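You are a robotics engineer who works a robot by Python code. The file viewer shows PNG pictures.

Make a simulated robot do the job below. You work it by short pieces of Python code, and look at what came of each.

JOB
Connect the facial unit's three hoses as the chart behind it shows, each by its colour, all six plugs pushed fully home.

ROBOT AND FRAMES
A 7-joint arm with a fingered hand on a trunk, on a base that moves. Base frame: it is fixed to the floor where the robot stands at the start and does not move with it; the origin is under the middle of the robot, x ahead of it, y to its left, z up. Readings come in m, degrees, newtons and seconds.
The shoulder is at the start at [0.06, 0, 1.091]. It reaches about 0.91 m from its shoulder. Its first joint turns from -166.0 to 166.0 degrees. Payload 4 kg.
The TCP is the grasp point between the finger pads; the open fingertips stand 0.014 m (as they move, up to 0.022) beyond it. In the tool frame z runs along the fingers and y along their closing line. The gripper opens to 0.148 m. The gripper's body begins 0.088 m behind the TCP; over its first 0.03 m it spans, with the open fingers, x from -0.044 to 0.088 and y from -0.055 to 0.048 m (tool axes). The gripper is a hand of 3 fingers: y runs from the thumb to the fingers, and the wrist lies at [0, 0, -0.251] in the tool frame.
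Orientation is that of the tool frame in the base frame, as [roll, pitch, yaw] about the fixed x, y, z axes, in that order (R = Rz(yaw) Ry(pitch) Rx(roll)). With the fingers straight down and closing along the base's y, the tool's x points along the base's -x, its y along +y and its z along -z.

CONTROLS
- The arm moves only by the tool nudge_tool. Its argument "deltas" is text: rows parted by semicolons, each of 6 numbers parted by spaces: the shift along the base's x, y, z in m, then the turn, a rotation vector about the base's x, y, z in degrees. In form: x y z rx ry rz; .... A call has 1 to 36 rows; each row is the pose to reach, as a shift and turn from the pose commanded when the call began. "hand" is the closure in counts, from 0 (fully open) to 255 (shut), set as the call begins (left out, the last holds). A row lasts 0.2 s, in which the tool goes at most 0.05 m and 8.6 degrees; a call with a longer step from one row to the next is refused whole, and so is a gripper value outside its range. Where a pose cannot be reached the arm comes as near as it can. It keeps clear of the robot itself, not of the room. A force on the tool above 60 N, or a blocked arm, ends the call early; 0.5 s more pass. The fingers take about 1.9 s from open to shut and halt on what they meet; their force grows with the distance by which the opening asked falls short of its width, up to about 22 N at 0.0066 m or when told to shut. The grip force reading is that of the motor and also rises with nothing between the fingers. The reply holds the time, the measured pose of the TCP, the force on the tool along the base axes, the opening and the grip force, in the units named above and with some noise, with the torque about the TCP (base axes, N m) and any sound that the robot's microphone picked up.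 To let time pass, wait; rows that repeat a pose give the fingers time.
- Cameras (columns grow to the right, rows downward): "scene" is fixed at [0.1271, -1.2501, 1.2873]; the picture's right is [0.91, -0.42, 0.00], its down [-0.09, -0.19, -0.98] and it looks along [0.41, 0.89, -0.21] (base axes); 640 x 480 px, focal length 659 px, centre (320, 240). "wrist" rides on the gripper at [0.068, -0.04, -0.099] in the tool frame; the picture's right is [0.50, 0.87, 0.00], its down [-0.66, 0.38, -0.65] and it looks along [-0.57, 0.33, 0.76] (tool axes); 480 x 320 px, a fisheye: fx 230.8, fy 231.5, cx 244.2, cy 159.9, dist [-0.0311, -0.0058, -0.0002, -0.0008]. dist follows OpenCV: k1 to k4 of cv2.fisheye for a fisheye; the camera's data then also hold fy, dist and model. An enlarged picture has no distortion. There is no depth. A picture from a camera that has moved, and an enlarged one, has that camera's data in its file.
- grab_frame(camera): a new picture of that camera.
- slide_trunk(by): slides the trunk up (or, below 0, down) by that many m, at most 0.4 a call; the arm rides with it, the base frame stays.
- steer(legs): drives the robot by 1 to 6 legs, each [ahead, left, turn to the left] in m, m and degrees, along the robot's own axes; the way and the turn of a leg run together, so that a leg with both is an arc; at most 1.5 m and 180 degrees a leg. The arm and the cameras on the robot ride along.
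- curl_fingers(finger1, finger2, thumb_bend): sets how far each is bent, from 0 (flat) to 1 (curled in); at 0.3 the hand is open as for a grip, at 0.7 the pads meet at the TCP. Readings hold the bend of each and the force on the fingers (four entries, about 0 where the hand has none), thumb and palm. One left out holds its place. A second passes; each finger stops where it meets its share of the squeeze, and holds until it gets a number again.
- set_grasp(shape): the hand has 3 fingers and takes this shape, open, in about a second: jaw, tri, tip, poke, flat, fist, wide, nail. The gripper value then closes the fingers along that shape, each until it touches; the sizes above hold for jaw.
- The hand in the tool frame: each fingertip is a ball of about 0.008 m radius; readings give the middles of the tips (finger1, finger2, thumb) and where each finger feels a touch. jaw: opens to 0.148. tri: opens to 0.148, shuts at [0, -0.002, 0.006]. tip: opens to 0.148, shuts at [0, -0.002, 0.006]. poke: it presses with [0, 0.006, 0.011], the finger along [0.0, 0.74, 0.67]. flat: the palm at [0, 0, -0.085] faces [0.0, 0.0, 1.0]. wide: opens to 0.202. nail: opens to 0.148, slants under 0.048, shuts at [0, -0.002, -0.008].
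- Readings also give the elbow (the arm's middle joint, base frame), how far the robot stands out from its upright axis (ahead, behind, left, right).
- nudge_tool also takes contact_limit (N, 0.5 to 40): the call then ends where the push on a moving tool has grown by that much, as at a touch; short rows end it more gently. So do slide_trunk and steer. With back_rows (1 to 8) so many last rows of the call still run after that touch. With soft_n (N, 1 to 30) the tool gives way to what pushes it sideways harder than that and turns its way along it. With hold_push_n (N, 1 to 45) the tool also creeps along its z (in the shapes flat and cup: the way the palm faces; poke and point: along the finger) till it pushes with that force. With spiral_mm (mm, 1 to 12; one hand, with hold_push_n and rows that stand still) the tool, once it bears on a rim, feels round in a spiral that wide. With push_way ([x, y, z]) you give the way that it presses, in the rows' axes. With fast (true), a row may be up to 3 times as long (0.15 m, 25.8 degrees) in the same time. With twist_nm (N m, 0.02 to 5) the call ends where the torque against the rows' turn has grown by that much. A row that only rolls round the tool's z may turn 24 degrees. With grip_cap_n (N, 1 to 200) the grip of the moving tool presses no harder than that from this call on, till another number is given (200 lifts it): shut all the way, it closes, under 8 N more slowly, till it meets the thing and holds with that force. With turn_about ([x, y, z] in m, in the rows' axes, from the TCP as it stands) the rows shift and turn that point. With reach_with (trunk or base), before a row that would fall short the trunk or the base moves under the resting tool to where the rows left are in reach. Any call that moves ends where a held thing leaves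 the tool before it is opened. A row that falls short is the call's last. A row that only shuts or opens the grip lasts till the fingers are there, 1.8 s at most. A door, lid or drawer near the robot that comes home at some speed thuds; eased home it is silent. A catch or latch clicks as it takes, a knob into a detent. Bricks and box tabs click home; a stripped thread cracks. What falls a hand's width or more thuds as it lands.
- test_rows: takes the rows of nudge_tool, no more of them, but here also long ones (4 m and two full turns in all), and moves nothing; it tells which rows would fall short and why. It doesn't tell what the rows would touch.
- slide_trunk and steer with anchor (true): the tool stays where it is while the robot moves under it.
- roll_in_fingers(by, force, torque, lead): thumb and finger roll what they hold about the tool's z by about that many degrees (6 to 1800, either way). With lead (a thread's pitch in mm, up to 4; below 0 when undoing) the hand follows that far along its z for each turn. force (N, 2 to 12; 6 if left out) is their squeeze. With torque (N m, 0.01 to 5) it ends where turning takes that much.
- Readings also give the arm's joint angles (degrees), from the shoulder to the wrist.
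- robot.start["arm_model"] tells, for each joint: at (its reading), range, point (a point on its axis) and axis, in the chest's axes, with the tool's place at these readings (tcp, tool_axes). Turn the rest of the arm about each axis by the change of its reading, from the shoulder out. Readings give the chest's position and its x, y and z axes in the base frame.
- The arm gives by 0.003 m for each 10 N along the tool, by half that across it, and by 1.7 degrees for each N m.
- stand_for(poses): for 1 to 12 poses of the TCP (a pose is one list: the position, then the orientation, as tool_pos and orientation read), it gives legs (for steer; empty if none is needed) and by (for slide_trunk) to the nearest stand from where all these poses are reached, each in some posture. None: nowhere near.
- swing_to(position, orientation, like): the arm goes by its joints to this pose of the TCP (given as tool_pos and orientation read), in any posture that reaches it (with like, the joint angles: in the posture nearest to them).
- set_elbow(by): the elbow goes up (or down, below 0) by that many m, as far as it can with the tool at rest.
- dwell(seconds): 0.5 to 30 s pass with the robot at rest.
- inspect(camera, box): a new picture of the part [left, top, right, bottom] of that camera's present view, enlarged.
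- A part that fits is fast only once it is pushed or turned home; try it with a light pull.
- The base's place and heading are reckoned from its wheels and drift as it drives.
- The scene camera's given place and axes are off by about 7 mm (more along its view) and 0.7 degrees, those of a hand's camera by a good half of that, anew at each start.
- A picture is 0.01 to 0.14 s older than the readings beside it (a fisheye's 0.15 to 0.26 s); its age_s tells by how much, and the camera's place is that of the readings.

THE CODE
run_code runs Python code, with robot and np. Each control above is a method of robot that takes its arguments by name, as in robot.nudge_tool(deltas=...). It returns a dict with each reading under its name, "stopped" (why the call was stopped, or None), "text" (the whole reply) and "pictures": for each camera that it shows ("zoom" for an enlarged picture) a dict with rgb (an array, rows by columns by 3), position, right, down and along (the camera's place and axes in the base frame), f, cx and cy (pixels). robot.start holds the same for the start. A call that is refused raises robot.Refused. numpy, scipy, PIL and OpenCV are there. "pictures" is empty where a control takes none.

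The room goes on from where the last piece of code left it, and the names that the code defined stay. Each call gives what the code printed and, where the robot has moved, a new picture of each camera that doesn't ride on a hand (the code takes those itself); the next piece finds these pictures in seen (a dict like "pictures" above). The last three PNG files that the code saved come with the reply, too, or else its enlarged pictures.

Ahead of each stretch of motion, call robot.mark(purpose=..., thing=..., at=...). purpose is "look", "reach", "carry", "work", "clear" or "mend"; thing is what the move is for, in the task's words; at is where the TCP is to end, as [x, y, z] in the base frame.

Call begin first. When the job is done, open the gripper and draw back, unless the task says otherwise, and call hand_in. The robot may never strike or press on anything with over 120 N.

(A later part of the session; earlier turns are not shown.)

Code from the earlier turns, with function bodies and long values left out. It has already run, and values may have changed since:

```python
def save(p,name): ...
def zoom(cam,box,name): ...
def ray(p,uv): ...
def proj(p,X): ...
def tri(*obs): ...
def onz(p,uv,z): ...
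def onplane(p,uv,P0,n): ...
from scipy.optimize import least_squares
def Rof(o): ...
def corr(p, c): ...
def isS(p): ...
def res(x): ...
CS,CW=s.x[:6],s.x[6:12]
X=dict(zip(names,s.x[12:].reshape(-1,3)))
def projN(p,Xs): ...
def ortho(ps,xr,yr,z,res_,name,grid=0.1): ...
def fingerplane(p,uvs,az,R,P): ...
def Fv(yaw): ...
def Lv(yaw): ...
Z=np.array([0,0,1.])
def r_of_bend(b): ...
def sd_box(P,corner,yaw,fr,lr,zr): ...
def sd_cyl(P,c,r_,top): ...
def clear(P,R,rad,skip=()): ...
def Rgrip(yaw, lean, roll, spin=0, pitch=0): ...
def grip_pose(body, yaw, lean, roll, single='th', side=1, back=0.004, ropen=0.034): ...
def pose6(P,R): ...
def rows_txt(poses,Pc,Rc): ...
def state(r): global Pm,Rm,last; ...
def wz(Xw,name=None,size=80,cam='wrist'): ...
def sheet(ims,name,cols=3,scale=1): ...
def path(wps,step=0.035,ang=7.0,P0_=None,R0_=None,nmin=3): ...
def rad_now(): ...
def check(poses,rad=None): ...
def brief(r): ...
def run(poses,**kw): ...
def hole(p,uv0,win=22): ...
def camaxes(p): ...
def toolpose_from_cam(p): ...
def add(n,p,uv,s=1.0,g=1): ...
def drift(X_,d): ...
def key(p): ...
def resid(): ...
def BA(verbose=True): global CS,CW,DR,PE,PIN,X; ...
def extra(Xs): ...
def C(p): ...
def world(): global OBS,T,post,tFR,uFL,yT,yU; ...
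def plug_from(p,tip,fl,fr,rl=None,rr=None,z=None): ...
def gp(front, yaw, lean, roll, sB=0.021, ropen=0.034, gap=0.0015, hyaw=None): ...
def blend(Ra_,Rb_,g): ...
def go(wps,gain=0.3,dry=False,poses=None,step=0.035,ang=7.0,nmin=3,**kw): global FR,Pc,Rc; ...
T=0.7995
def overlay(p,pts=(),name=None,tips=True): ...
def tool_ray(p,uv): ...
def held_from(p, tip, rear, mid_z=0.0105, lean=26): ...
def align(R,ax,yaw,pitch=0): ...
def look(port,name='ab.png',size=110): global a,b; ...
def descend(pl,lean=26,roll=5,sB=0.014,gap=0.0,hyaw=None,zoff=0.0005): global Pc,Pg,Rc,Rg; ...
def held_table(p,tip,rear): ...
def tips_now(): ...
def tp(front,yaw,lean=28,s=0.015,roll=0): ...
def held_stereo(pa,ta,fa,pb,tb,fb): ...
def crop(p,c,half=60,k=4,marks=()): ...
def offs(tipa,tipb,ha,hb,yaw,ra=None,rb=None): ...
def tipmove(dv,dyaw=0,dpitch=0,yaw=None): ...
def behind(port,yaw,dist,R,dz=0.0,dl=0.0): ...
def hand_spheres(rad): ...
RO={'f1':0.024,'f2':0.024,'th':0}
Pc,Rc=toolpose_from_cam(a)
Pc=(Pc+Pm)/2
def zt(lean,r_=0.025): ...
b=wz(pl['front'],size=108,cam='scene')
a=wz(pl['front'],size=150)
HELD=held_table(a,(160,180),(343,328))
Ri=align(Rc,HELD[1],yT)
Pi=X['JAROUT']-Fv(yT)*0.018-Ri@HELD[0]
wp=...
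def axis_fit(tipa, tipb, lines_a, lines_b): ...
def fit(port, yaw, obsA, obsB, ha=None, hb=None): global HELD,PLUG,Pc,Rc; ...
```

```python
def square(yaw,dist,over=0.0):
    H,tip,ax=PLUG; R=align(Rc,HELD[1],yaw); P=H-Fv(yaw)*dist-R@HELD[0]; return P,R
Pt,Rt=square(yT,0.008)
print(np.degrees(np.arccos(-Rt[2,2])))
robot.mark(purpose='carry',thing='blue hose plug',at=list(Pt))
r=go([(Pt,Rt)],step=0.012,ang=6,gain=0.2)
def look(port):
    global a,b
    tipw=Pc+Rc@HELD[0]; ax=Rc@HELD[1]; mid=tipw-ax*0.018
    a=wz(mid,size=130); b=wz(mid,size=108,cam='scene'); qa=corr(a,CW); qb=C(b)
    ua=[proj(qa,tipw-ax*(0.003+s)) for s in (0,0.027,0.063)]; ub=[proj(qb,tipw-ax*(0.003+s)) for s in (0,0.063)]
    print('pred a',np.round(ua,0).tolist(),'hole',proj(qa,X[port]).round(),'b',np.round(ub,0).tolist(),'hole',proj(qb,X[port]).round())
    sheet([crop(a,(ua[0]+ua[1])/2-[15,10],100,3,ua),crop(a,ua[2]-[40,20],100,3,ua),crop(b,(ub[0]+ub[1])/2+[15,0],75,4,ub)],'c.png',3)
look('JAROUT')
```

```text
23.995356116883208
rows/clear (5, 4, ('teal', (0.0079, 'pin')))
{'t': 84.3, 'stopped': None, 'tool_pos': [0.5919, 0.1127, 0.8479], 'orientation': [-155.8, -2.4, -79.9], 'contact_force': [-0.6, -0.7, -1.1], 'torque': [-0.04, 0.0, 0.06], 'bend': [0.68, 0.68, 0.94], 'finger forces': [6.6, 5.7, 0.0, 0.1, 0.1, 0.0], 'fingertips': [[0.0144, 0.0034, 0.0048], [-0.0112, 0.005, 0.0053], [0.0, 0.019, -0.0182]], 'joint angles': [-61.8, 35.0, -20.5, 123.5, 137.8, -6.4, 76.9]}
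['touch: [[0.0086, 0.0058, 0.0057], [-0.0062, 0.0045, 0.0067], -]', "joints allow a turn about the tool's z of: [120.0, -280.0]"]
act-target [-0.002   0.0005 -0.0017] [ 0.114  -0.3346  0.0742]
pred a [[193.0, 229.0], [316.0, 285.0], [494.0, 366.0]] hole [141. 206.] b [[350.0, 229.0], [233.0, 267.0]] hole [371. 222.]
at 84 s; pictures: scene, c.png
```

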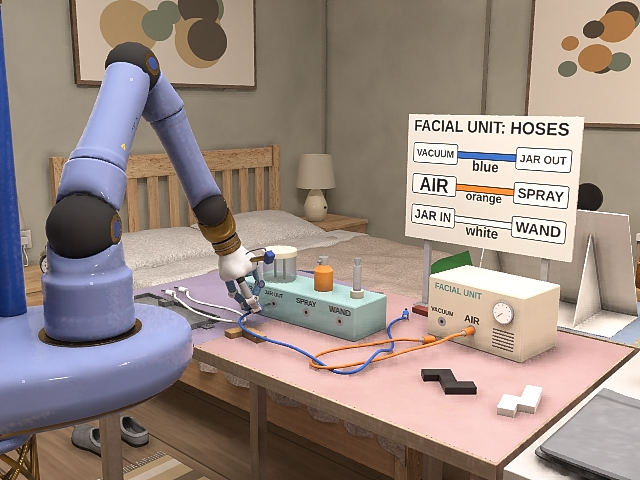

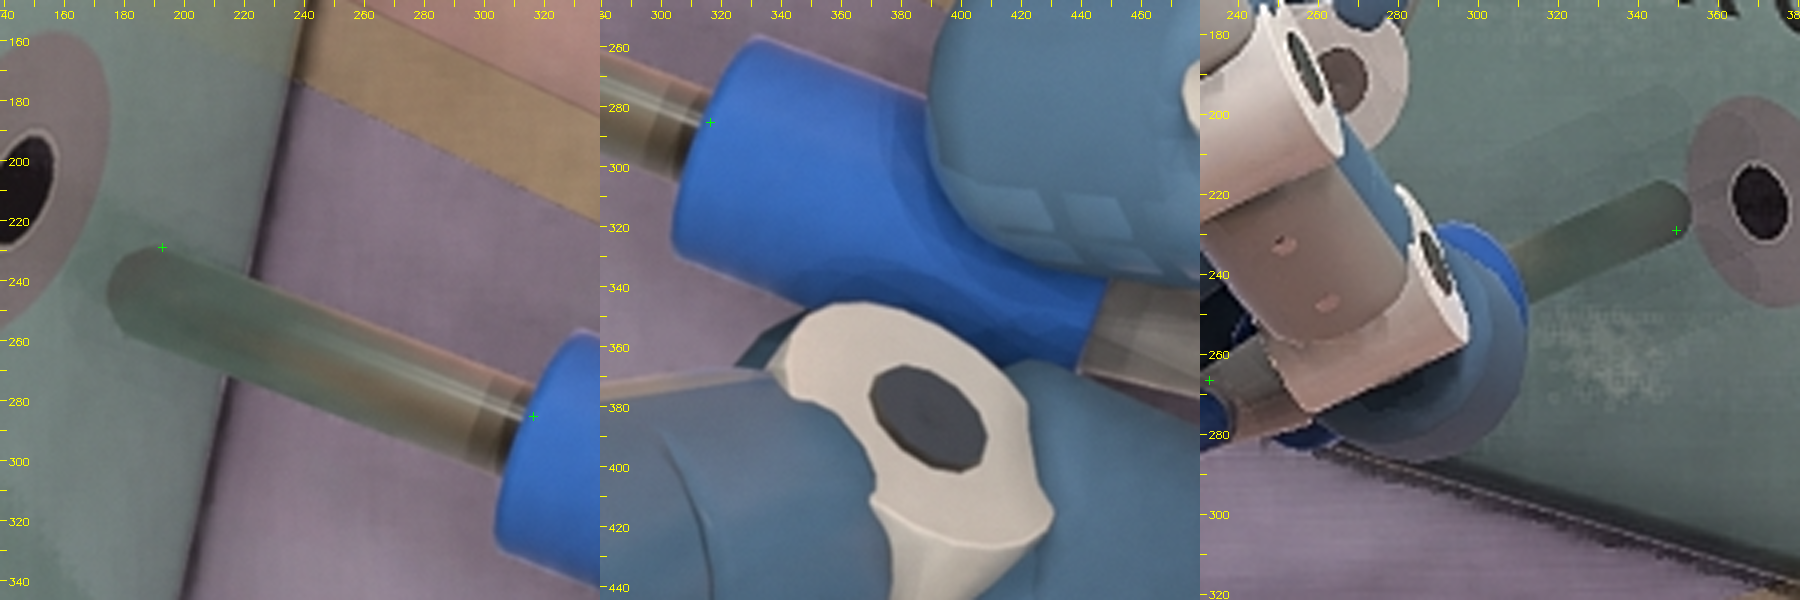

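```python
fit('JAROUT',yT,[(0,(189,245)),(0.027,(313,291)),(0.053,(446,347))],[(0,(345,225)),(0.063,(235,277))],(145,209),(370,222))
```

```text
yaw 26.0+-0.5 pitch 5.6+-0.6 | hole-tip fwd 0.0077 left -0.0021 up -0.0017 | rms 1.20 hole [0.6444 0.1331 0.8386] sd [0.0003 0.0007 0.0005] pinch s 0.0186
at 84 s; pictures: none, as the robot has not moved
```

```python
def enter(yaw,depth=0.004,**kw):
    H,tip,ax=PLUG; d=H-tip; f=d@Fv(yaw); lat=d-Fv(yaw)*f; P=Pc.copy()
    ss=[max(0.0,f-0.004),max(0.0,f-0.002),f+0.001,f+depth]
    return go(None,poses=[(P+lat+Fv(yaw)*s,Rc) for s in ss],gain=0.2,**kw)
robot.mark(purpose='work',thing='blue hose plug into JAR OUT',at=list(Pc+Fv(yT)*0.038))
r=enter(yT)
look('JAROUT')
```

```text
rows/clear (4, 3, ('teal', (-0.0036, 'pin')))
{'t': 85.4, 'stopped': None, 'tool_pos': [0.6029, 0.1173, 0.8483], 'orientation': [-155.8, -2.4, -79.8], 'contact_force': [0.1, -1.4, 0.0], 'torque': [-0.01, -0.03, 0.04], 'bend': [0.68, 0.68, 0.94], 'finger forces': [6.6, 5.6, 0.1, 0.0, 0.1, 0.0], 'fingertips': [[0.0144, 0.0034, 0.0048], [-0.0112, 0.005, 0.0053], [0.0, 0.019, -0.0182]], 'joint angles': [-58.8, 35.8, -18.1, 121.2, 137.9, -7.6, 75.6]}
['touch: [[0.0098, 0.0055, 0.0061], [-0.0061, 0.0041, 0.0073], -]', "joints allow a turn about the tool's z of: [120.0, -280.0]"]
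act-target [-0.0018  0.001   0.0027] [ 0.0577  0.1398 -0.0574]
pred a [[187.0, 231.0], [316.0, 281.0], [494.0, 351.0]] hole [187. 232.] b [[347.0, 227.0], [234.0, 280.0]] hole [347. 228.]
at 85 s; pictures: scene, c.png
```

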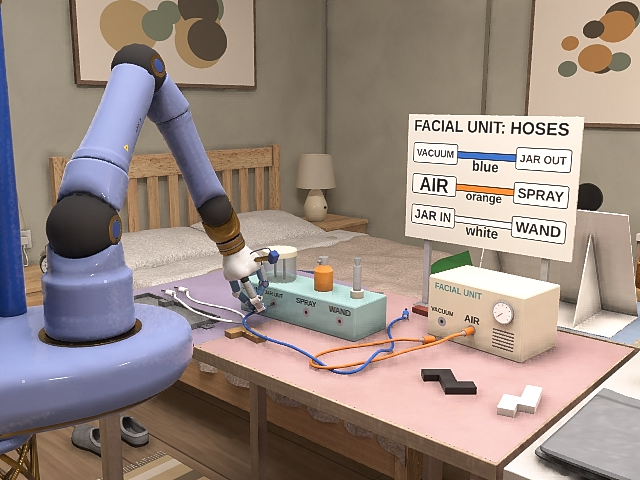

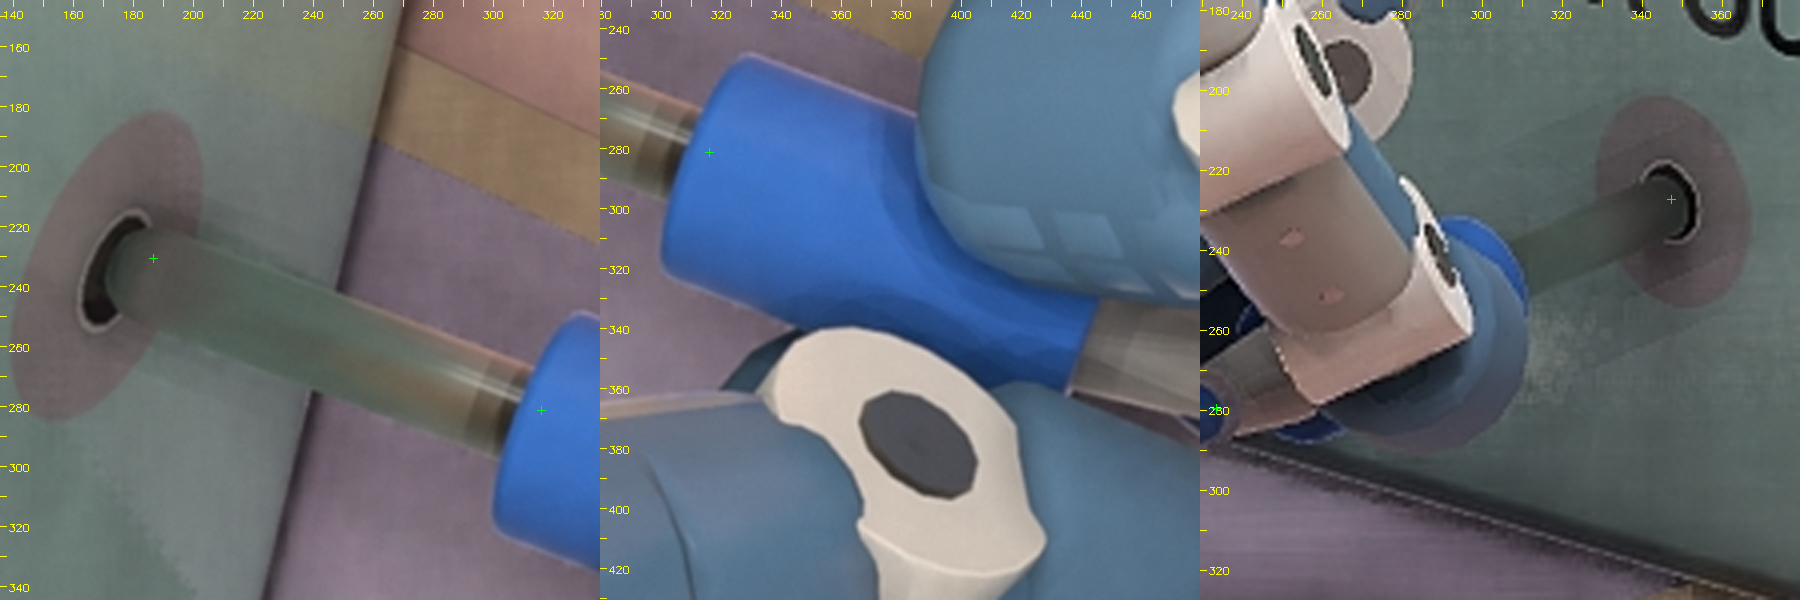

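```python
P=Pc.copy()
r=go(None,poses=[(P+Fv(yT)*f+Z*u,Rc) for f,u in [(0.003,0.0005),(0.0065,0.0022),(0.010,0.0037),(0.013,0.0042)]],gain=0.2)
def look2(port,yaw):
    global a,b
    a=wz(X[port]-Fv(yaw)*0.025,size=130); b=wz(X[port]-Fv(yaw)*0.025,size=108,cam='scene'); sheet([a,b],'c.png',2)
look2('JAROUT',yT)
```

```text
rows/clear (4, 3, ('teal', (-0.0163, 'pin')))
{'t': 86.6, 'stopped': None, 'tool_pos': [0.6141, 0.12, 0.8507], 'orientation': [-155.9, -2.4, -79.8], 'contact_force': [-6.0, -2.9, 0.9], 'torque': [-0.03, 0.11, 0.04], 'bend': [0.67, 0.68, 0.9], 'finger forces': [6.5, 6.8, 0.1, 0.1, 0.0, 0.0], 'fingertips': [[0.0149, 0.0048, 0.0057], [-0.0109, 0.0077, 0.005], [0.0, 0.019, -0.0182]], 'joint angles': [-55.2, 35.8, -14.9, 119.0, 138.2, -9.7, 73.7]}
['touch: [[0.0083, 0.0082, 0.0059], [-0.0062, 0.0067, 0.0065], -]', "joints allow a turn about the tool's z of: [120.0, -270.0]"]
act-target [-0.0027 -0.0012  0.0004] [ 0.0494  0.1971 -0.0934]
at 87 s; pictures: scene, c.png
```

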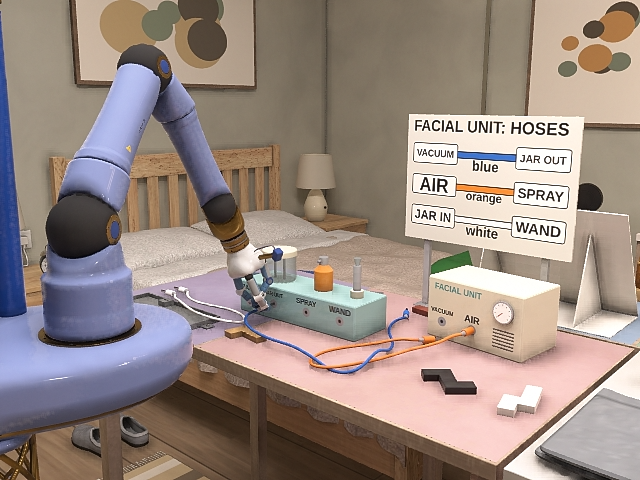

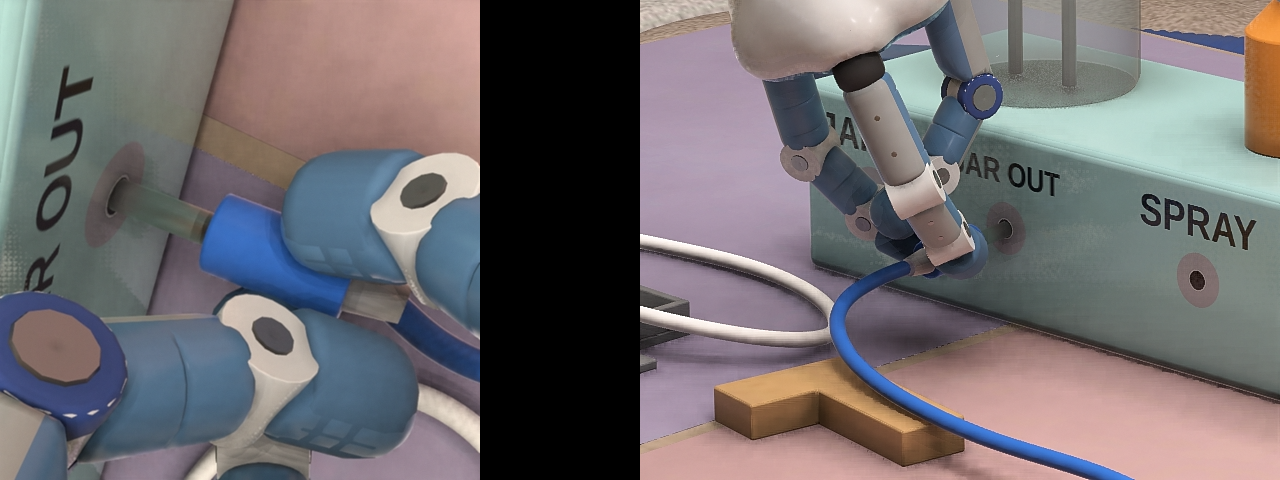

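```python
def press(yaw,n,rows):
    global Pc
    P0i=Pc.copy()
    r=go(None,poses=[(Pc,Rc)]*rows,hold_push_n=n,push_way=list(Fv(yaw)))
    Pc=(Pm+toolpose_from_cam(FR)[0])/2
    print('went',(Pc-P0i)@np.array([Fv(yaw),Lv(yaw),Z]).T); return r
r=press(yT,20,8)
look2('JAROUT',yT)
```

```text
rows/clear (8, 0, ('teal', (-0.0157, 'pin')))
{'t': 88.5, 'stopped': None, 'tool_pos': [0.626, 0.1285, 0.8537], 'orientation': [-156.3, -2.6, -79.7], 'contact_force': [-8.4, -1.9, 4.3], 'torque': [-0.03, 0.12, 0.03], 'bend': [0.67, 0.68, 0.89], 'finger forces': [6.5, 9.1, 0.0, 0.1, 0.0, 0.0], 'fingertips': [[0.0128, 0.0054, 0.0051], [-0.0095, 0.0094, 0.0039], [-0.0001, 0.0192, -0.0206]], 'joint angles': [-51.2, 36.4, -11.0, 115.7, 139.0, -12.4, 71.2]}
['mean force: [-7.68, -1.99, 2.95]', 'touch: [[0.0085, 0.008, 0.0103], [-0.0054, 0.0103, 0.0089], -]', "joints allow a turn about the tool's z of: [120.0, -270.0]"]
act-target [0.0098 0.006  0.0023] [-0.2194  0.4489  0.0144]
went [0.0114 0.0012 0.0023]
at 89 s; pictures: scene, c.png
```

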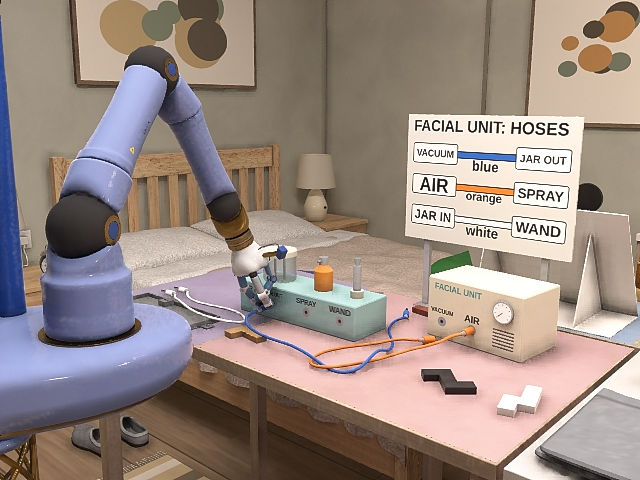

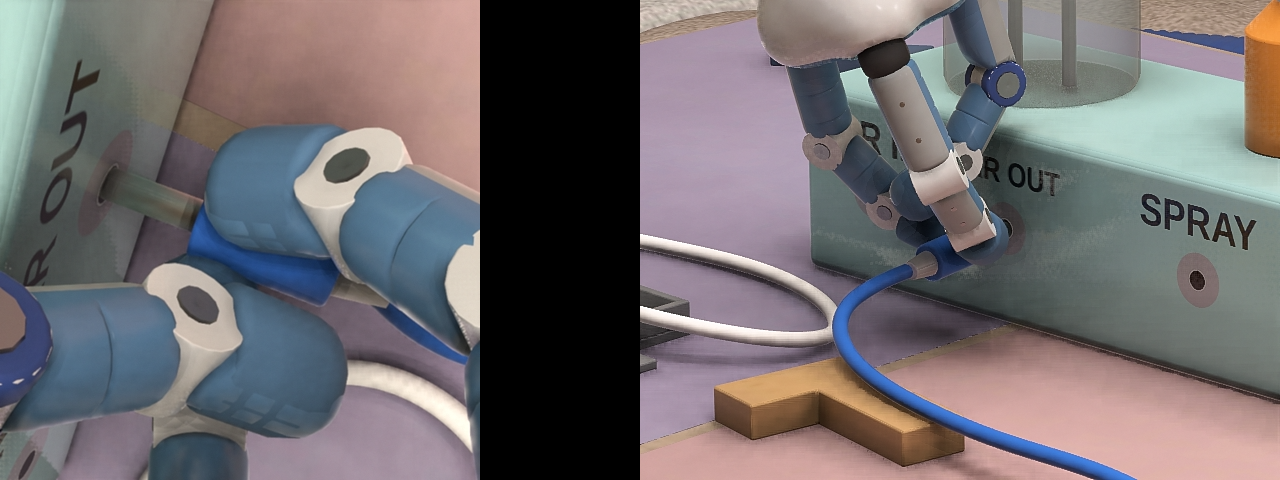

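```python
def pin_out(port,yaw,uh,uf):
    q=corr(a,CW); z=X[port][2]; o=(onz(q,uh,z)-onz(q,uf,z))@Fv(yaw); print('pin out %.4f'%o); return o
o=pin_out('JAROUT',yT,(108,185),(200,225))
cone=onplane(C(b),(274,270),X['JAROUT'],Lv(yT)); print('cone end',(cone-X['JAROUT'])@np.array([Fv(yT),Lv(yT),Z]).T)
def reseat(port,yaw,o,dz=0.0,dl=0.0,lean=25):
    global HELD
    R=Rgrip(yaw,lean,0,90); Pt=behind(port,yaw,o+0.026+0.007,R,dz,dl); print((Pt-Pc)@np.array([Fv(yaw),Lv(yaw),Z]).T)
    r=robot.curl_fingers(finger1=0.62,finger2=0.62); state(r); HELD=None
    r=go([(Pt,R)],step=0.015,gain=0.2); look2(port,yaw); return r
robot.mark(purpose='work',thing='blue hose plug into JAR OUT',at=list(X['JAROUT']-Fv(yT)*0.03+Z*0.009))
r=reseat('JAROUT',yT,o,dz=-0.003)
```

```text
pin out 0.0186
cone end [-0.0498 -0.     -0.0053]
[-0.0306 -0.0024 -0.0083]
rows/clear (5, 0, ('teal', (0.0133, 'th_1')))
{'t': 91.3, 'stopped': None, 'tool_pos': [0.603, 0.1139, 0.844], 'orientation': [-155.0, 0.0, -64.6], 'contact_force': [0.0, 0.5, -0.1], 'torque': [-0.01, 0.02, 0.02], 'bend': [0.62, 0.62, 0.91], 'finger forces': [0.0, 0.1, 0.0, 0.0, 0.0, 0.0], 'fingertips': [[0.0196, 0.0106, 0.0058], [-0.0206, 0.0103, 0.006], [0.0, 0.0192, -0.0177]], 'joint angles': [-54.7, 34.8, -19.1, 125.8, 130.5, 5.5, 65.8]}
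["joints allow a turn about the tool's z of: [140.0, -290.0]"]
act-target [ 0.0037  0.0005 -0.0003] [ 0.085  -0.1147 -0.1471]
at 91 s; pictures: scene, c.png
```

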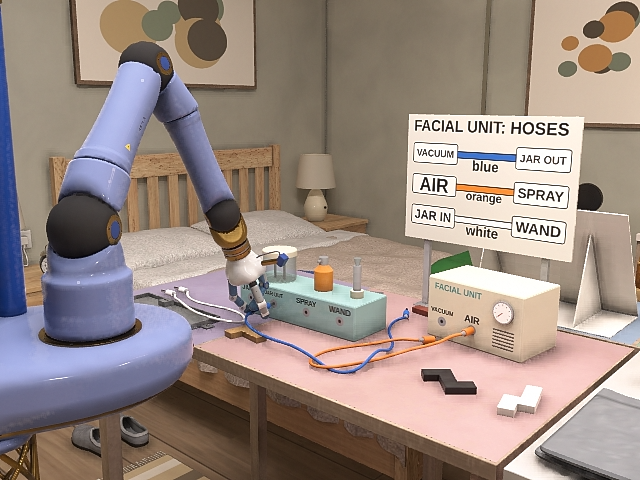

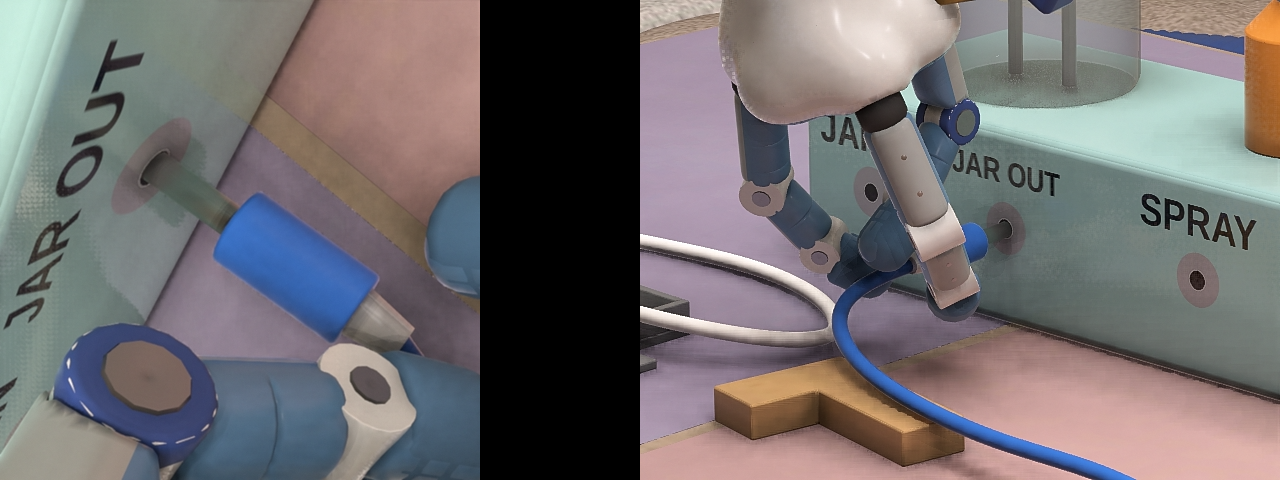

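```python
def neck(port,yaw,uf,ur,uc,uc_b=None):
    global Pc,Rc
    q=corr(a,CW); P2,R2=toolpose_from_cam(a); z=X[port][2]; B=np.array([Fv(yaw),Lv(yaw),Z]).T
    if uc_b is not None:
        c,e=tri((q,uc),(C(b),uc_b)); print('cone end rel. port',(c-X[port])@B,e); dz=c[2]-z
    else: dz=0
    out=[]
    for uv,k in ((uf,0.35),(ur,0.8),(uc,1)):
        w=onz(q,uv,z+dz*k); out.append(R2.T@(w-P2)); print((w-X[port])@B,out[-1])
    return out
o=neck('JAROUT',yT,(237,226),(357,306),(402,340),(272,267))
```

```text
cone end rel. port [-0.0552 -0.0042 -0.0018] [0.0002, 0.0002]
[-0.0193 -0.0019 -0.0006] [-0.0019 -0.0222  0.0175]
[-0.0452 -0.004  -0.0015] [0.0002 0.0015 0.0072]
[-0.0553 -0.004  -0.0018] [0.0003 0.0108 0.0032]
at 91 s; pictures: none, as the robot has not moved
```

```python
Pc=(Pm+toolpose_from_cam(a)[0])/2
def home(port,yaw,dl=0.0,du=0.0,n=26,rows=15):
    global Pc
    r=robot.curl_fingers(finger1=0.76,finger2=0.76); state(r); brief(r)
    P0i=Pc.copy()
    pp=[(Pc+(Lv(yaw)*dl+Z*du)*min(1,(i+1)/7),Rc) for i in range(rows)]
    r=go(None,poses=pp,hold_push_n=n,push_way=list(Fv(yaw)))
    Pc=(Pm+toolpose_from_cam(FR)[0])/2
    print('went',(Pc-P0i)@np.array([Fv(yaw),Lv(yaw),Z]).T); look2(port,yaw); return r
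r=home('JAROUT',yT,dl=0.0035,du=0.001)
```

```text
{'t': 92.6, 'stopped': None, 'tool_pos': [0.6017, 0.1122, 0.8427], 'orientation': [-155.1, -0.1, -64.7], 'contact_force': [-4.4, -1.9, -0.2], 'torque': [-0.01, 0.06, 0.01], 'bend': [0.7, 0.7, 0.92], 'finger forces': [6.3, 5.6, 0.1, 0.1, 0.0, 0.1], 'fingertips': [[0.0099, 0.0036, 0.0045], [-0.0103, 0.004, 0.0039], [0.0006, 0.0198, -0.0206]], 'joint angles': [-54.8, 34.8, -19.1, 125.9, 130.6, 5.4, 65.9]}
['mean force: [-2.21, -0.69, -0.12]', 'touch: [[0.0045, 0.0022, 0.0032], [-0.006, 0.0012, 0.0033], -]']
rows/clear (15, 0, ('teal', (0.029, 'th_1')))
{'t': 95.9, 'stopped': None, 'tool_pos': [0.6218, 0.1271, 0.8454], 'orientation': [-155.4, -0.1, -64.8], 'contact_force': [-19.5, -10.1, 2.0], 'torque': [-0.1, 0.16, 0.01], 'bend': [0.68, 0.68, 0.9], 'finger forces': [13.4, 12.1, 0.0, 0.1, 0.1, 0.0], 'fingertips': [[0.0103, 0.0104, 0.0049], [-0.0085, 0.0095, 0.0051], [0.0006, 0.0198, -0.0206]], 'joint angles': [-44.5, 35.7, -7.9, 119.9, 127.3, -1.4, 65.9]}
['mean force: [-13.64, -7.31, 0.92]', 'touch: [[0.0057, 0.0067, 0.0049], [-0.0062, 0.0071, 0.0047], -]', "joints allow a turn about the tool's z of: [140.0, -270.0]", 'heard: snap']
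act-target [0.0216 0.0105 0.0003] [-0.3385  0.3307 -0.2819]
went [0.0241 0.0037 0.0013]
at 96 s; pictures: scene, c.png
```

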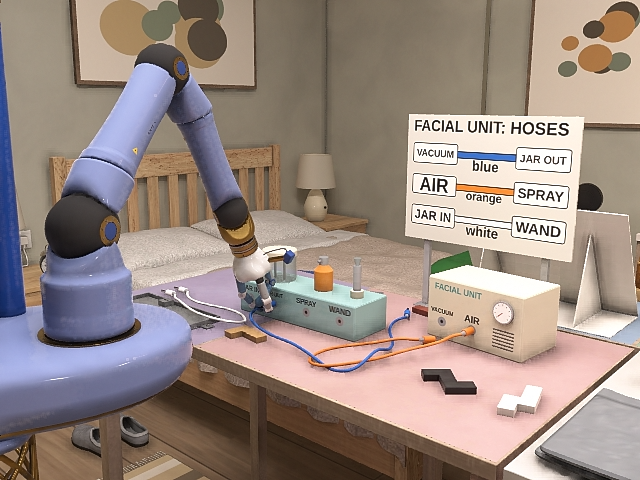

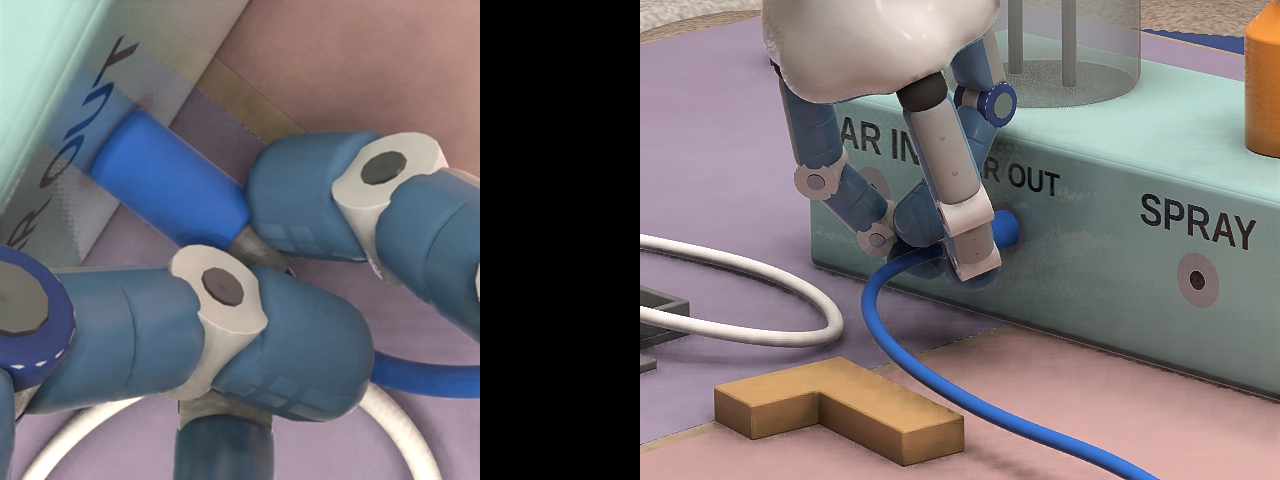

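```python
def pull(port,yaw):
    global Pc
    f=-np.array(last['contact_force'])@Fv(yaw); d=(f+2.5)*0.00072
    robot.mark(purpose='work',thing='light pull on the plug in '+port,at=list(Pc-Fv(yaw)*d/2))
    r=go(None,poses=[(Pc-Fv(yaw)*d*k,Rc) for k in (0.35,0.7,0.9,1.0)])
    Pc=(Pm+toolpose_from_cam(FR)[0])/2; print('pull',np.array(r['contact_force'])@Fv(yaw)); look2(port,yaw)
pull('JAROUT',yT)
zg=zoom('scene',[290,295,490,405],'zg.png')
zi=zoom('scene',[360,295,468,376],'zi.png')
```

```text
rows/clear (4, 0, ('teal', (0.0145, 'th_1')))
{'t': 97.1, 'stopped': None, 'tool_pos': [0.6164, 0.1228, 0.8433], 'orientation': [-154.9, 0.0, -64.8], 'contact_force': [2.6, 1.0, -4.0], 'torque': [-0.01, 0.0, -0.03], 'bend': [0.7, 0.7, 0.92], 'finger forces': [7.0, 5.8, 0.0, 0.0, 0.1, 0.0], 'fingertips': [[0.0102, 0.0034, 0.004], [-0.0097, 0.0034, 0.0042], [-0.001, 0.0188, -0.0194]], 'joint angles': [-50.1, 35.4, -14.1, 122.5, 128.3, 2.4, 66.9]}
['touch: [[0.0039, 0.0014, 0.0039], [-0.0047, 0.0012, 0.0038], -]', "joints allow a turn about the tool's z of: [140.0, -290.0]"]
act-target [ 0.0089  0.0034 -0.0017] [ 0.3428 -0.4449  0.0025]
pull 2.777216827600638
at 97 s; pictures: scene, c.png, zg.png, zi.png
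```

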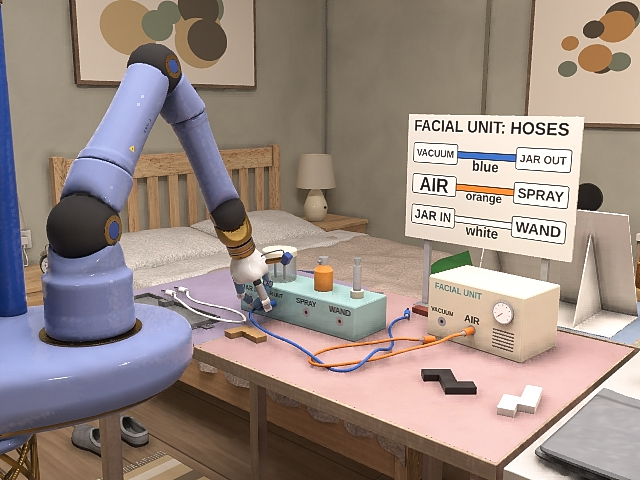

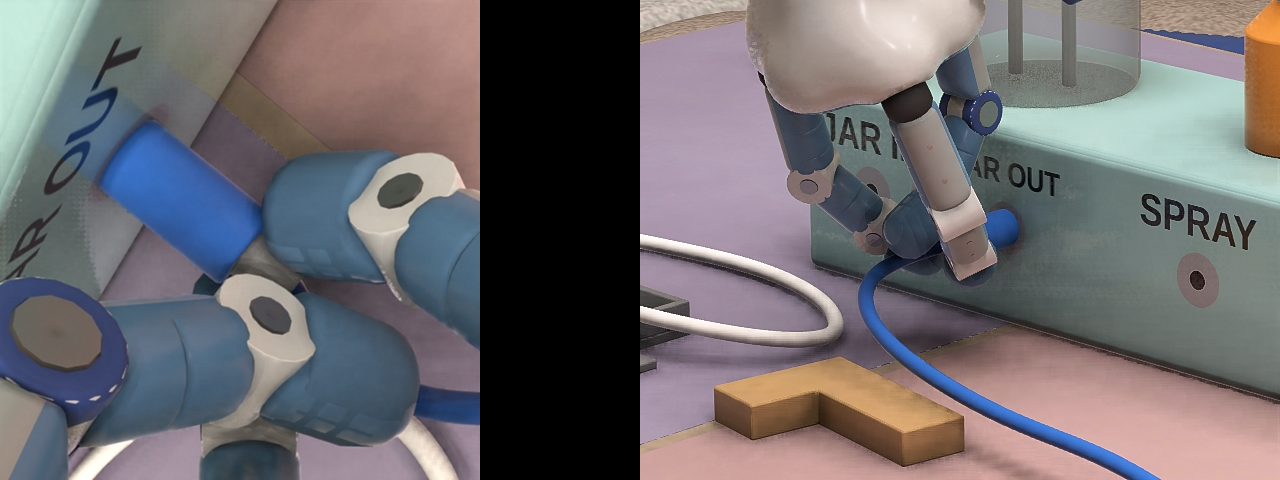

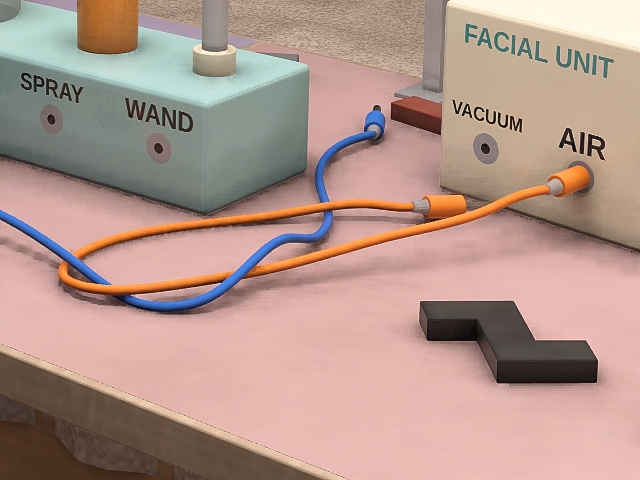

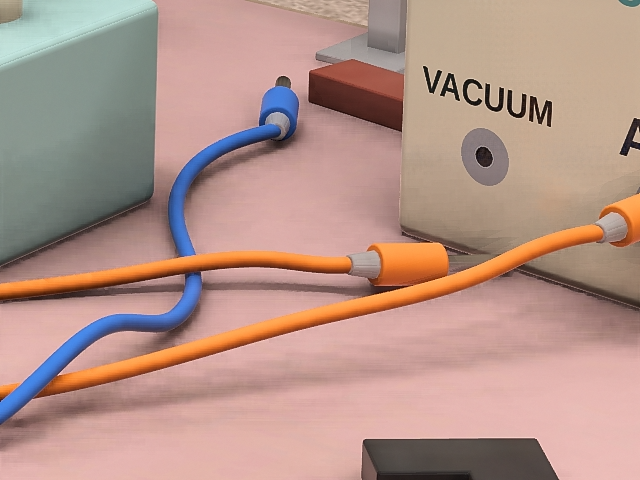

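```python
of_r=onz(C(zi),(375,264),T+0.008); of_f=onz(C(zi),(443,262),T+0.008); d=of_f-of_r; yO=np.degrees(np.arctan2(d[1],d[0])); print(of_r,of_f,np.linalg.norm(d),yO)
br_r=onz(C(zi),(279,122),T+0.008); br_t=onz(C(zi),(284,83),T+0.008); d=br_t-br_r; print('BR',br_r,br_t,np.linalg.norm(d),np.degrees(np.arctan2(d[1],d[0])))
Pg,Rg=tp(of_f,yO,lean=33,s=0.016); print(clear(Pg,Rg,RO))
Ph=Pg+Z*0.05-Fv(yO)*0.005
robot.mark(purpose='clear',thing='blue hose plug in JAR OUT',at=list(Pc+Z*0.04))
r=robot.curl_fingers(finger1=0.615,finger2=0.615); state(r); brief(r)
robot.mark(purpose='reach',thing='orange hose plug',at=list(Pg))
wp=[(Pc+Z*0.04-Fv(yT)*0.02,Rc),((0.66,-0.03,0.915),blend(Rc,Rg,0.3)),((0.76,-0.15,0.905),blend(Rc,Rg,0.75)),(Ph,Rg)]
r=go(wp,step=0.035)
a=wz(of_f,size=150); overlay(a,[of_f,of_r],'a.png')
b=wz(of_f,size=108,cam='scene'); overlay(b,[of_f,of_r],'b.png')
save(FR,'f.png')
```

```text
[ 0.8792 -0.1366  0.8075] [ 0.9027 -0.1445  0.8075] 0.024760189438920423 -18.597611526643956
BR [0.934  0.0155 0.8075] [0.9632 0.0585 0.8075] 0.05192198889697116 55.85661027247717
{'unit': (0.0219, 'f2_2'), 'teal': (0.0361, 'palm'), 'wand': (0.0382, 'wrist')}
{'t': 98.4, 'stopped': None, 'tool_pos': [0.6154, 0.1231, 0.8448], 'orientation': [-154.9, 0.0, -64.8], 'contact_force': [0.5, 0.2, -1.3], 'torque': [0.03, 0.04, -0.01], 'bend': [0.61, 0.61, 0.89], 'finger forces': [0.0, 0.0, 0.0, 0.2, 0.0, 0.0], 'fingertips': [[0.0209, 0.0118, 0.0045], [-0.0225, 0.0117, 0.007], [-0.0003, 0.0191, -0.0176]], 'joint angles': [-50.1, 35.1, -14.0, 122.6, 128.3, 2.2, 66.9]}
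['mean force: [0.59, 0.22, -0.77]']
rows/clear (17, 16, ('unit', (0.0256, 'f2_2')))
{'t': 102.3, 'stopped': None, 'tool_pos': [0.8836, -0.1383, 0.8709], 'orientation': [-147.3, 0.2, -108.2], 'contact_force': [-0.1, 0.0, 0.3], 'torque': [0.01, -0.04, -0.01], 'bend': [0.61, 0.61, 0.91], 'finger forces': [0.0, 0.1, 0.0, 0.1, 0.0, 0.0], 'fingertips': [[0.0217, 0.0123, 0.0062], [-0.021, 0.0122, 0.0059], [-0.0002, 0.0202, -0.0193]], 'joint angles': [-6.1, 50.6, 0.8, 83.8, 137.8, -20.1, 61.1]}
["joints allow a turn about the tool's z of: [130.0, -250.0]"]
act-target [-0.0014  0.0001  0.003 ] [0.2321 0.2391 0.3583]
at 102 s; pictures: scene, a.png, b.png, f.png
```

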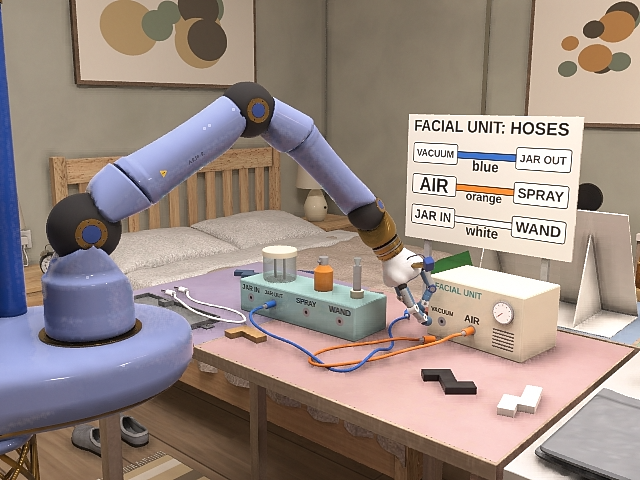

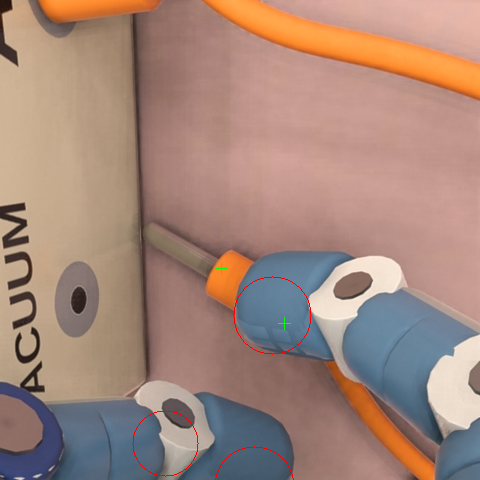

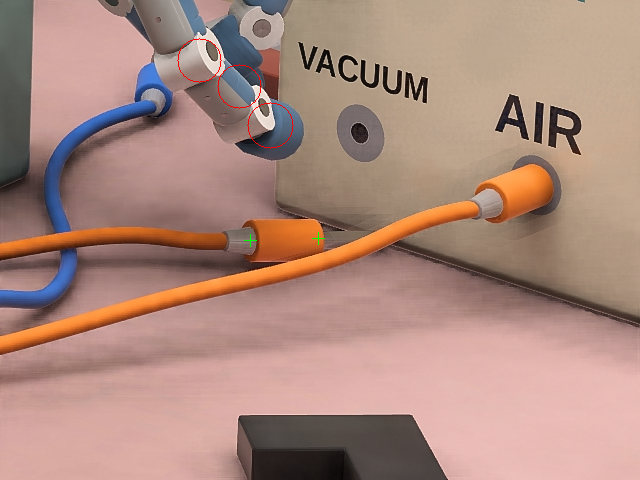

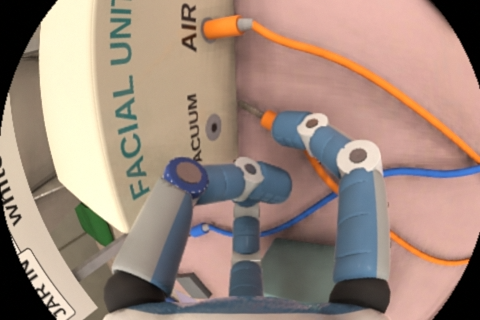

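```python
pl=plug_from(a,(144,229),(207,287),(229,250)); print(pl)
print(tri((corr(a,CW),(217,270)),(C(b),(319,240))))
def set_down(pl,yaw,lean=33,s=0.018,press=0.0012):
    global Pc,Rc,Pg,Rg,a,b
    Pc,Rc=toolpose_from_cam(a); Pc=(Pc+Pm)/2
    Pg,Rg=tp(pl['front'],yaw,lean=lean,s=s); Pg[2]=zt(lean)-press; print(Pg,clear(Pg,Rg,RO))
    h0=Pc[2]-Pg[2]; hs=[h for h in (0.06,0.044,0.030,0.017,0.007,0.002,0.0) if h<h0-0.004]
    r=go(None,poses=[(Pg+Z*h,blend(Rc,Rg,min(1,(i+1)/3))) for i,h in enumerate(hs)],gain=0.2)
    a=wz(pl['front'],size=150); b=wz(pl['front'],size=108,cam='scene'); sheet([overlay(a),overlay(b)],'c.png',2)
robot.mark(purpose='reach',thing='orange hose plug',at=[0.887,-0.139,0.82])
set_down(pl,(pl['yaw']+yO)/2)
```

```text
{'front': array([ 0.9039, -0.1439,  0.8075]), 'tip': array([ 0.9308, -0.1463,  0.8075]), 'yaw': np.float64(-5.052046594687452), 'w': np.float64(0.013494384795227497), 'pin': np.float64(0.027035664730635286)}
(array([ 0.9043, -0.1429,  0.8061]), [0.0002, 0.0002])
[ 0.8892 -0.1408  0.82  ] {'unit': (0.0254, 'th_1'), 'teal': (0.04, 'palm'), 'wand': (0.0525, 'wrist')}
rows/clear (6, 0, ('unit', (0.0241, 'f2_tip')))
{'t': 103.9, 'stopped': None, 'tool_pos': [0.89, -0.1399, 0.8205], 'orientation': [-146.8, 0.1, -101.9], 'contact_force': [-1.2, 0.0, 4.5], 'torque': [-0.01, 0.01, 0.01], 'bend': [0.61, 0.62, 0.9], 'finger forces': [1.9, 3.0, 0.0, 0.0, 0.0, 0.0], 'fingertips': [[0.0212, 0.0106, 0.0059], [-0.0208, 0.0113, 0.0056], [0.0001, 0.0197, -0.0201]], 'joint angles': [-5.3, 56.6, -0.4, 82.9, 133.8, -12.2, 59.8]}
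['touch: [[0.018, 0.0136, 0.0153], [-0.0167, 0.0142, 0.0153], -]', "joints allow a turn about the tool's z of: [130.0, -250.0]"]
act-target [0.0003 0.0014 0.0007] [ 0.0518 -0.2169 -0.0606]
at 104 s; pictures: scene, c.png
```

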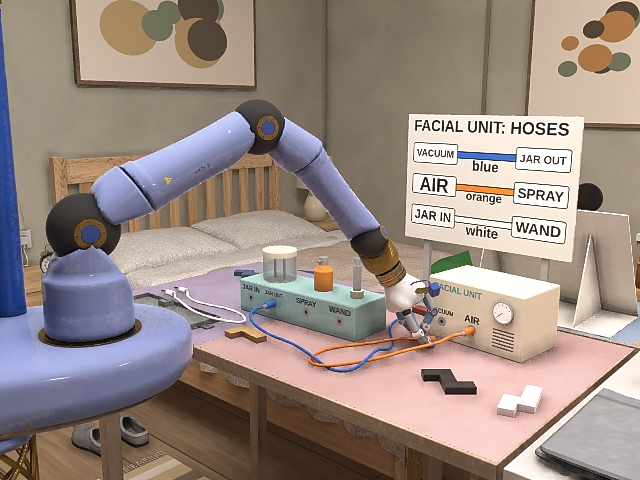

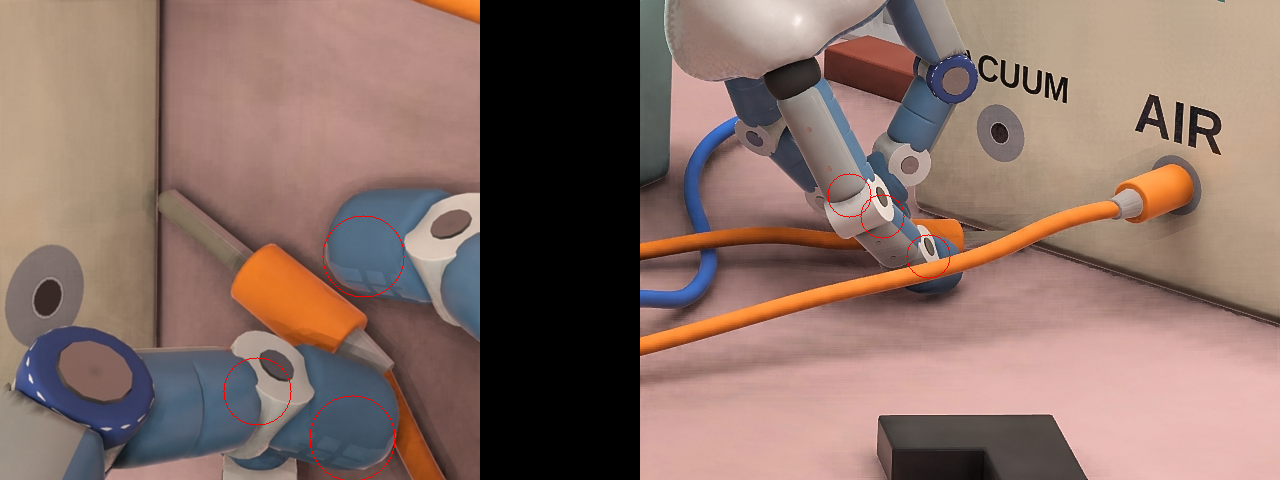

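```python
def pinch():
    global a
    r=robot.curl_fingers(finger1=0.76,finger2=0.76); state(r); brief(r)
    if min(r['finger forces'][:2])<5.5:
        r=robot.curl_fingers(finger1=0.76,finger2=0.76); state(r); brief(r)
    a=wz(Pm,size=150); save(a,'a.png')
pinch()
```

```text
{'t': 105.2, 'stopped': None, 'tool_pos': [0.8892, -0.1394, 0.8194], 'orientation': [-146.9, -0.2, -101.9], 'contact_force': [-0.5, 1.5, 3.6], 'torque': [0.0, 0.03, -0.04], 'bend': [0.65, 0.68, 0.91], 'finger forces': [6.9, 3.9, 0.1, 0.0, 0.1, 0.0], 'fingertips': [[0.0162, 0.0088, 0.0058], [-0.0119, 0.0049, 0.0046], [-0.0002, 0.0193, -0.0179]], 'joint angles': [-5.4, 56.7, -0.5, 82.8, 133.8, -12.2, 59.9]}
['mean force: [-0.67, 0.3, 3.41]', 'touch: [[0.0108, 0.0097, 0.0109], [-0.005, 0.0048, 0.0059], -]']
{'t': 106.1, 'stopped': None, 'tool_pos': [0.8888, -0.14, 0.8181], 'orientation': [-146.9, -0.2, -102.0], 'contact_force': [-1.0, 0.0, 0.0], 'torque': [0.0, 0.02, -0.01], 'bend': [0.65, 0.7, 0.93], 'finger forces': [8.2, 7.9, 0.0, 0.0, 0.0, 0.0], 'fingertips': [[0.0153, 0.0072, 0.0058], [-0.0104, 0.0008, 0.0038], [0.0001, 0.0192, -0.0194]], 'joint angles': [-5.4, 56.8, -0.5, 82.8, 133.8, -12.1, 59.9]}
['mean force: [-0.49, 0.17, 1.4]', 'touch: [[0.0104, 0.0059, 0.0053], [-0.0044, 0.002, 0.0043], -]']
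at 106 s; pictures: scene, a.png
```

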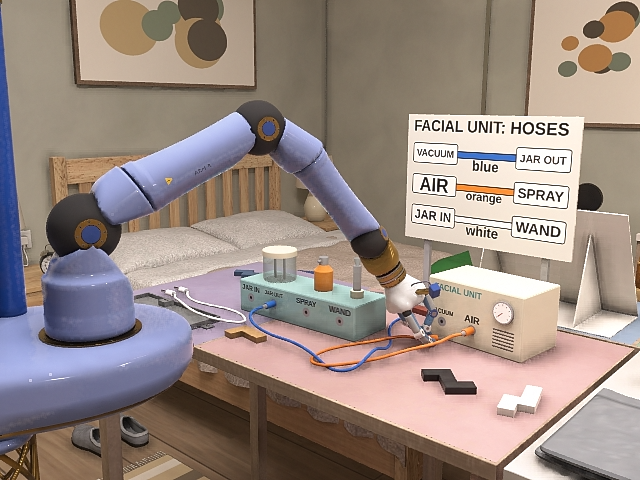

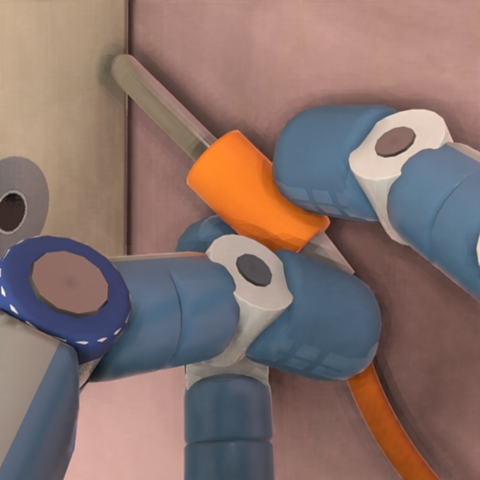

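```python
Pc=(Pm+toolpose_from_cam(a)[0])/2
HELD=held_table(a,(115,58),(314,240)); ax=Rc@HELD[1]; print(np.degrees(np.arctan2(ax[1],ax[0])))
R1_=align(Rc,HELD[1],-5); R2_=align(Rc,HELD[1],8)
robot.mark(purpose='carry',thing='orange hose plug',at=[0.632,0.017,0.85])
wp=[(Pc+np.array([-0.018,0.001,0.012]),Rc),((0.79,-0.148,0.853),R1_),((0.705,-0.128,0.862),R2_)]
r=go(wp,step=0.018,ang=5)
a=wz(Pm,size=150); b=wz(Pm,size=108,cam='scene'); sheet([a,b],'c.png',2)
zg=zoom('scene',[230,290,490,420],'zg.png')
```

```text
tip [ 0.004  -0.033   0.0348] rear [0.0042 0.0147 0.0035] len 0.0570425770246104
-11.699859713506408
rows/clear (13, 0, ('unit', (0.0073, 'pin')))
{'t': 109.2, 'stopped': None, 'tool_pos': [0.7043, -0.1272, 0.8612], 'orientation': [-146.4, -0.1, -82.0], 'contact_force': [0.4, 0.8, 1.0], 'torque': [0.03, 0.0, -0.03], 'bend': [0.65, 0.71, 0.89], 'finger forces': [8.1, 8.3, 0.1, 0.0, 0.0, 0.0], 'fingertips': [[0.0151, 0.0088, 0.0061], [-0.0098, -0.0002, 0.0025], [0.0001, 0.0192, -0.0194]], 'joint angles': [-25.2, 35.0, -26.5, 129.0, 135.5, 21.7, 46.4]}
['touch: [[0.0094, 0.0077, 0.0054], [-0.0053, 0.0016, 0.0045], -]', "joints allow a turn about the tool's z of: [160.0, -290.0]"]
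act-target [ 0.0004  0.0002 -0.0008] [-0.0651 -0.3617  0.0322]
at 109 s; pictures: scene, c.png, zg.png
```

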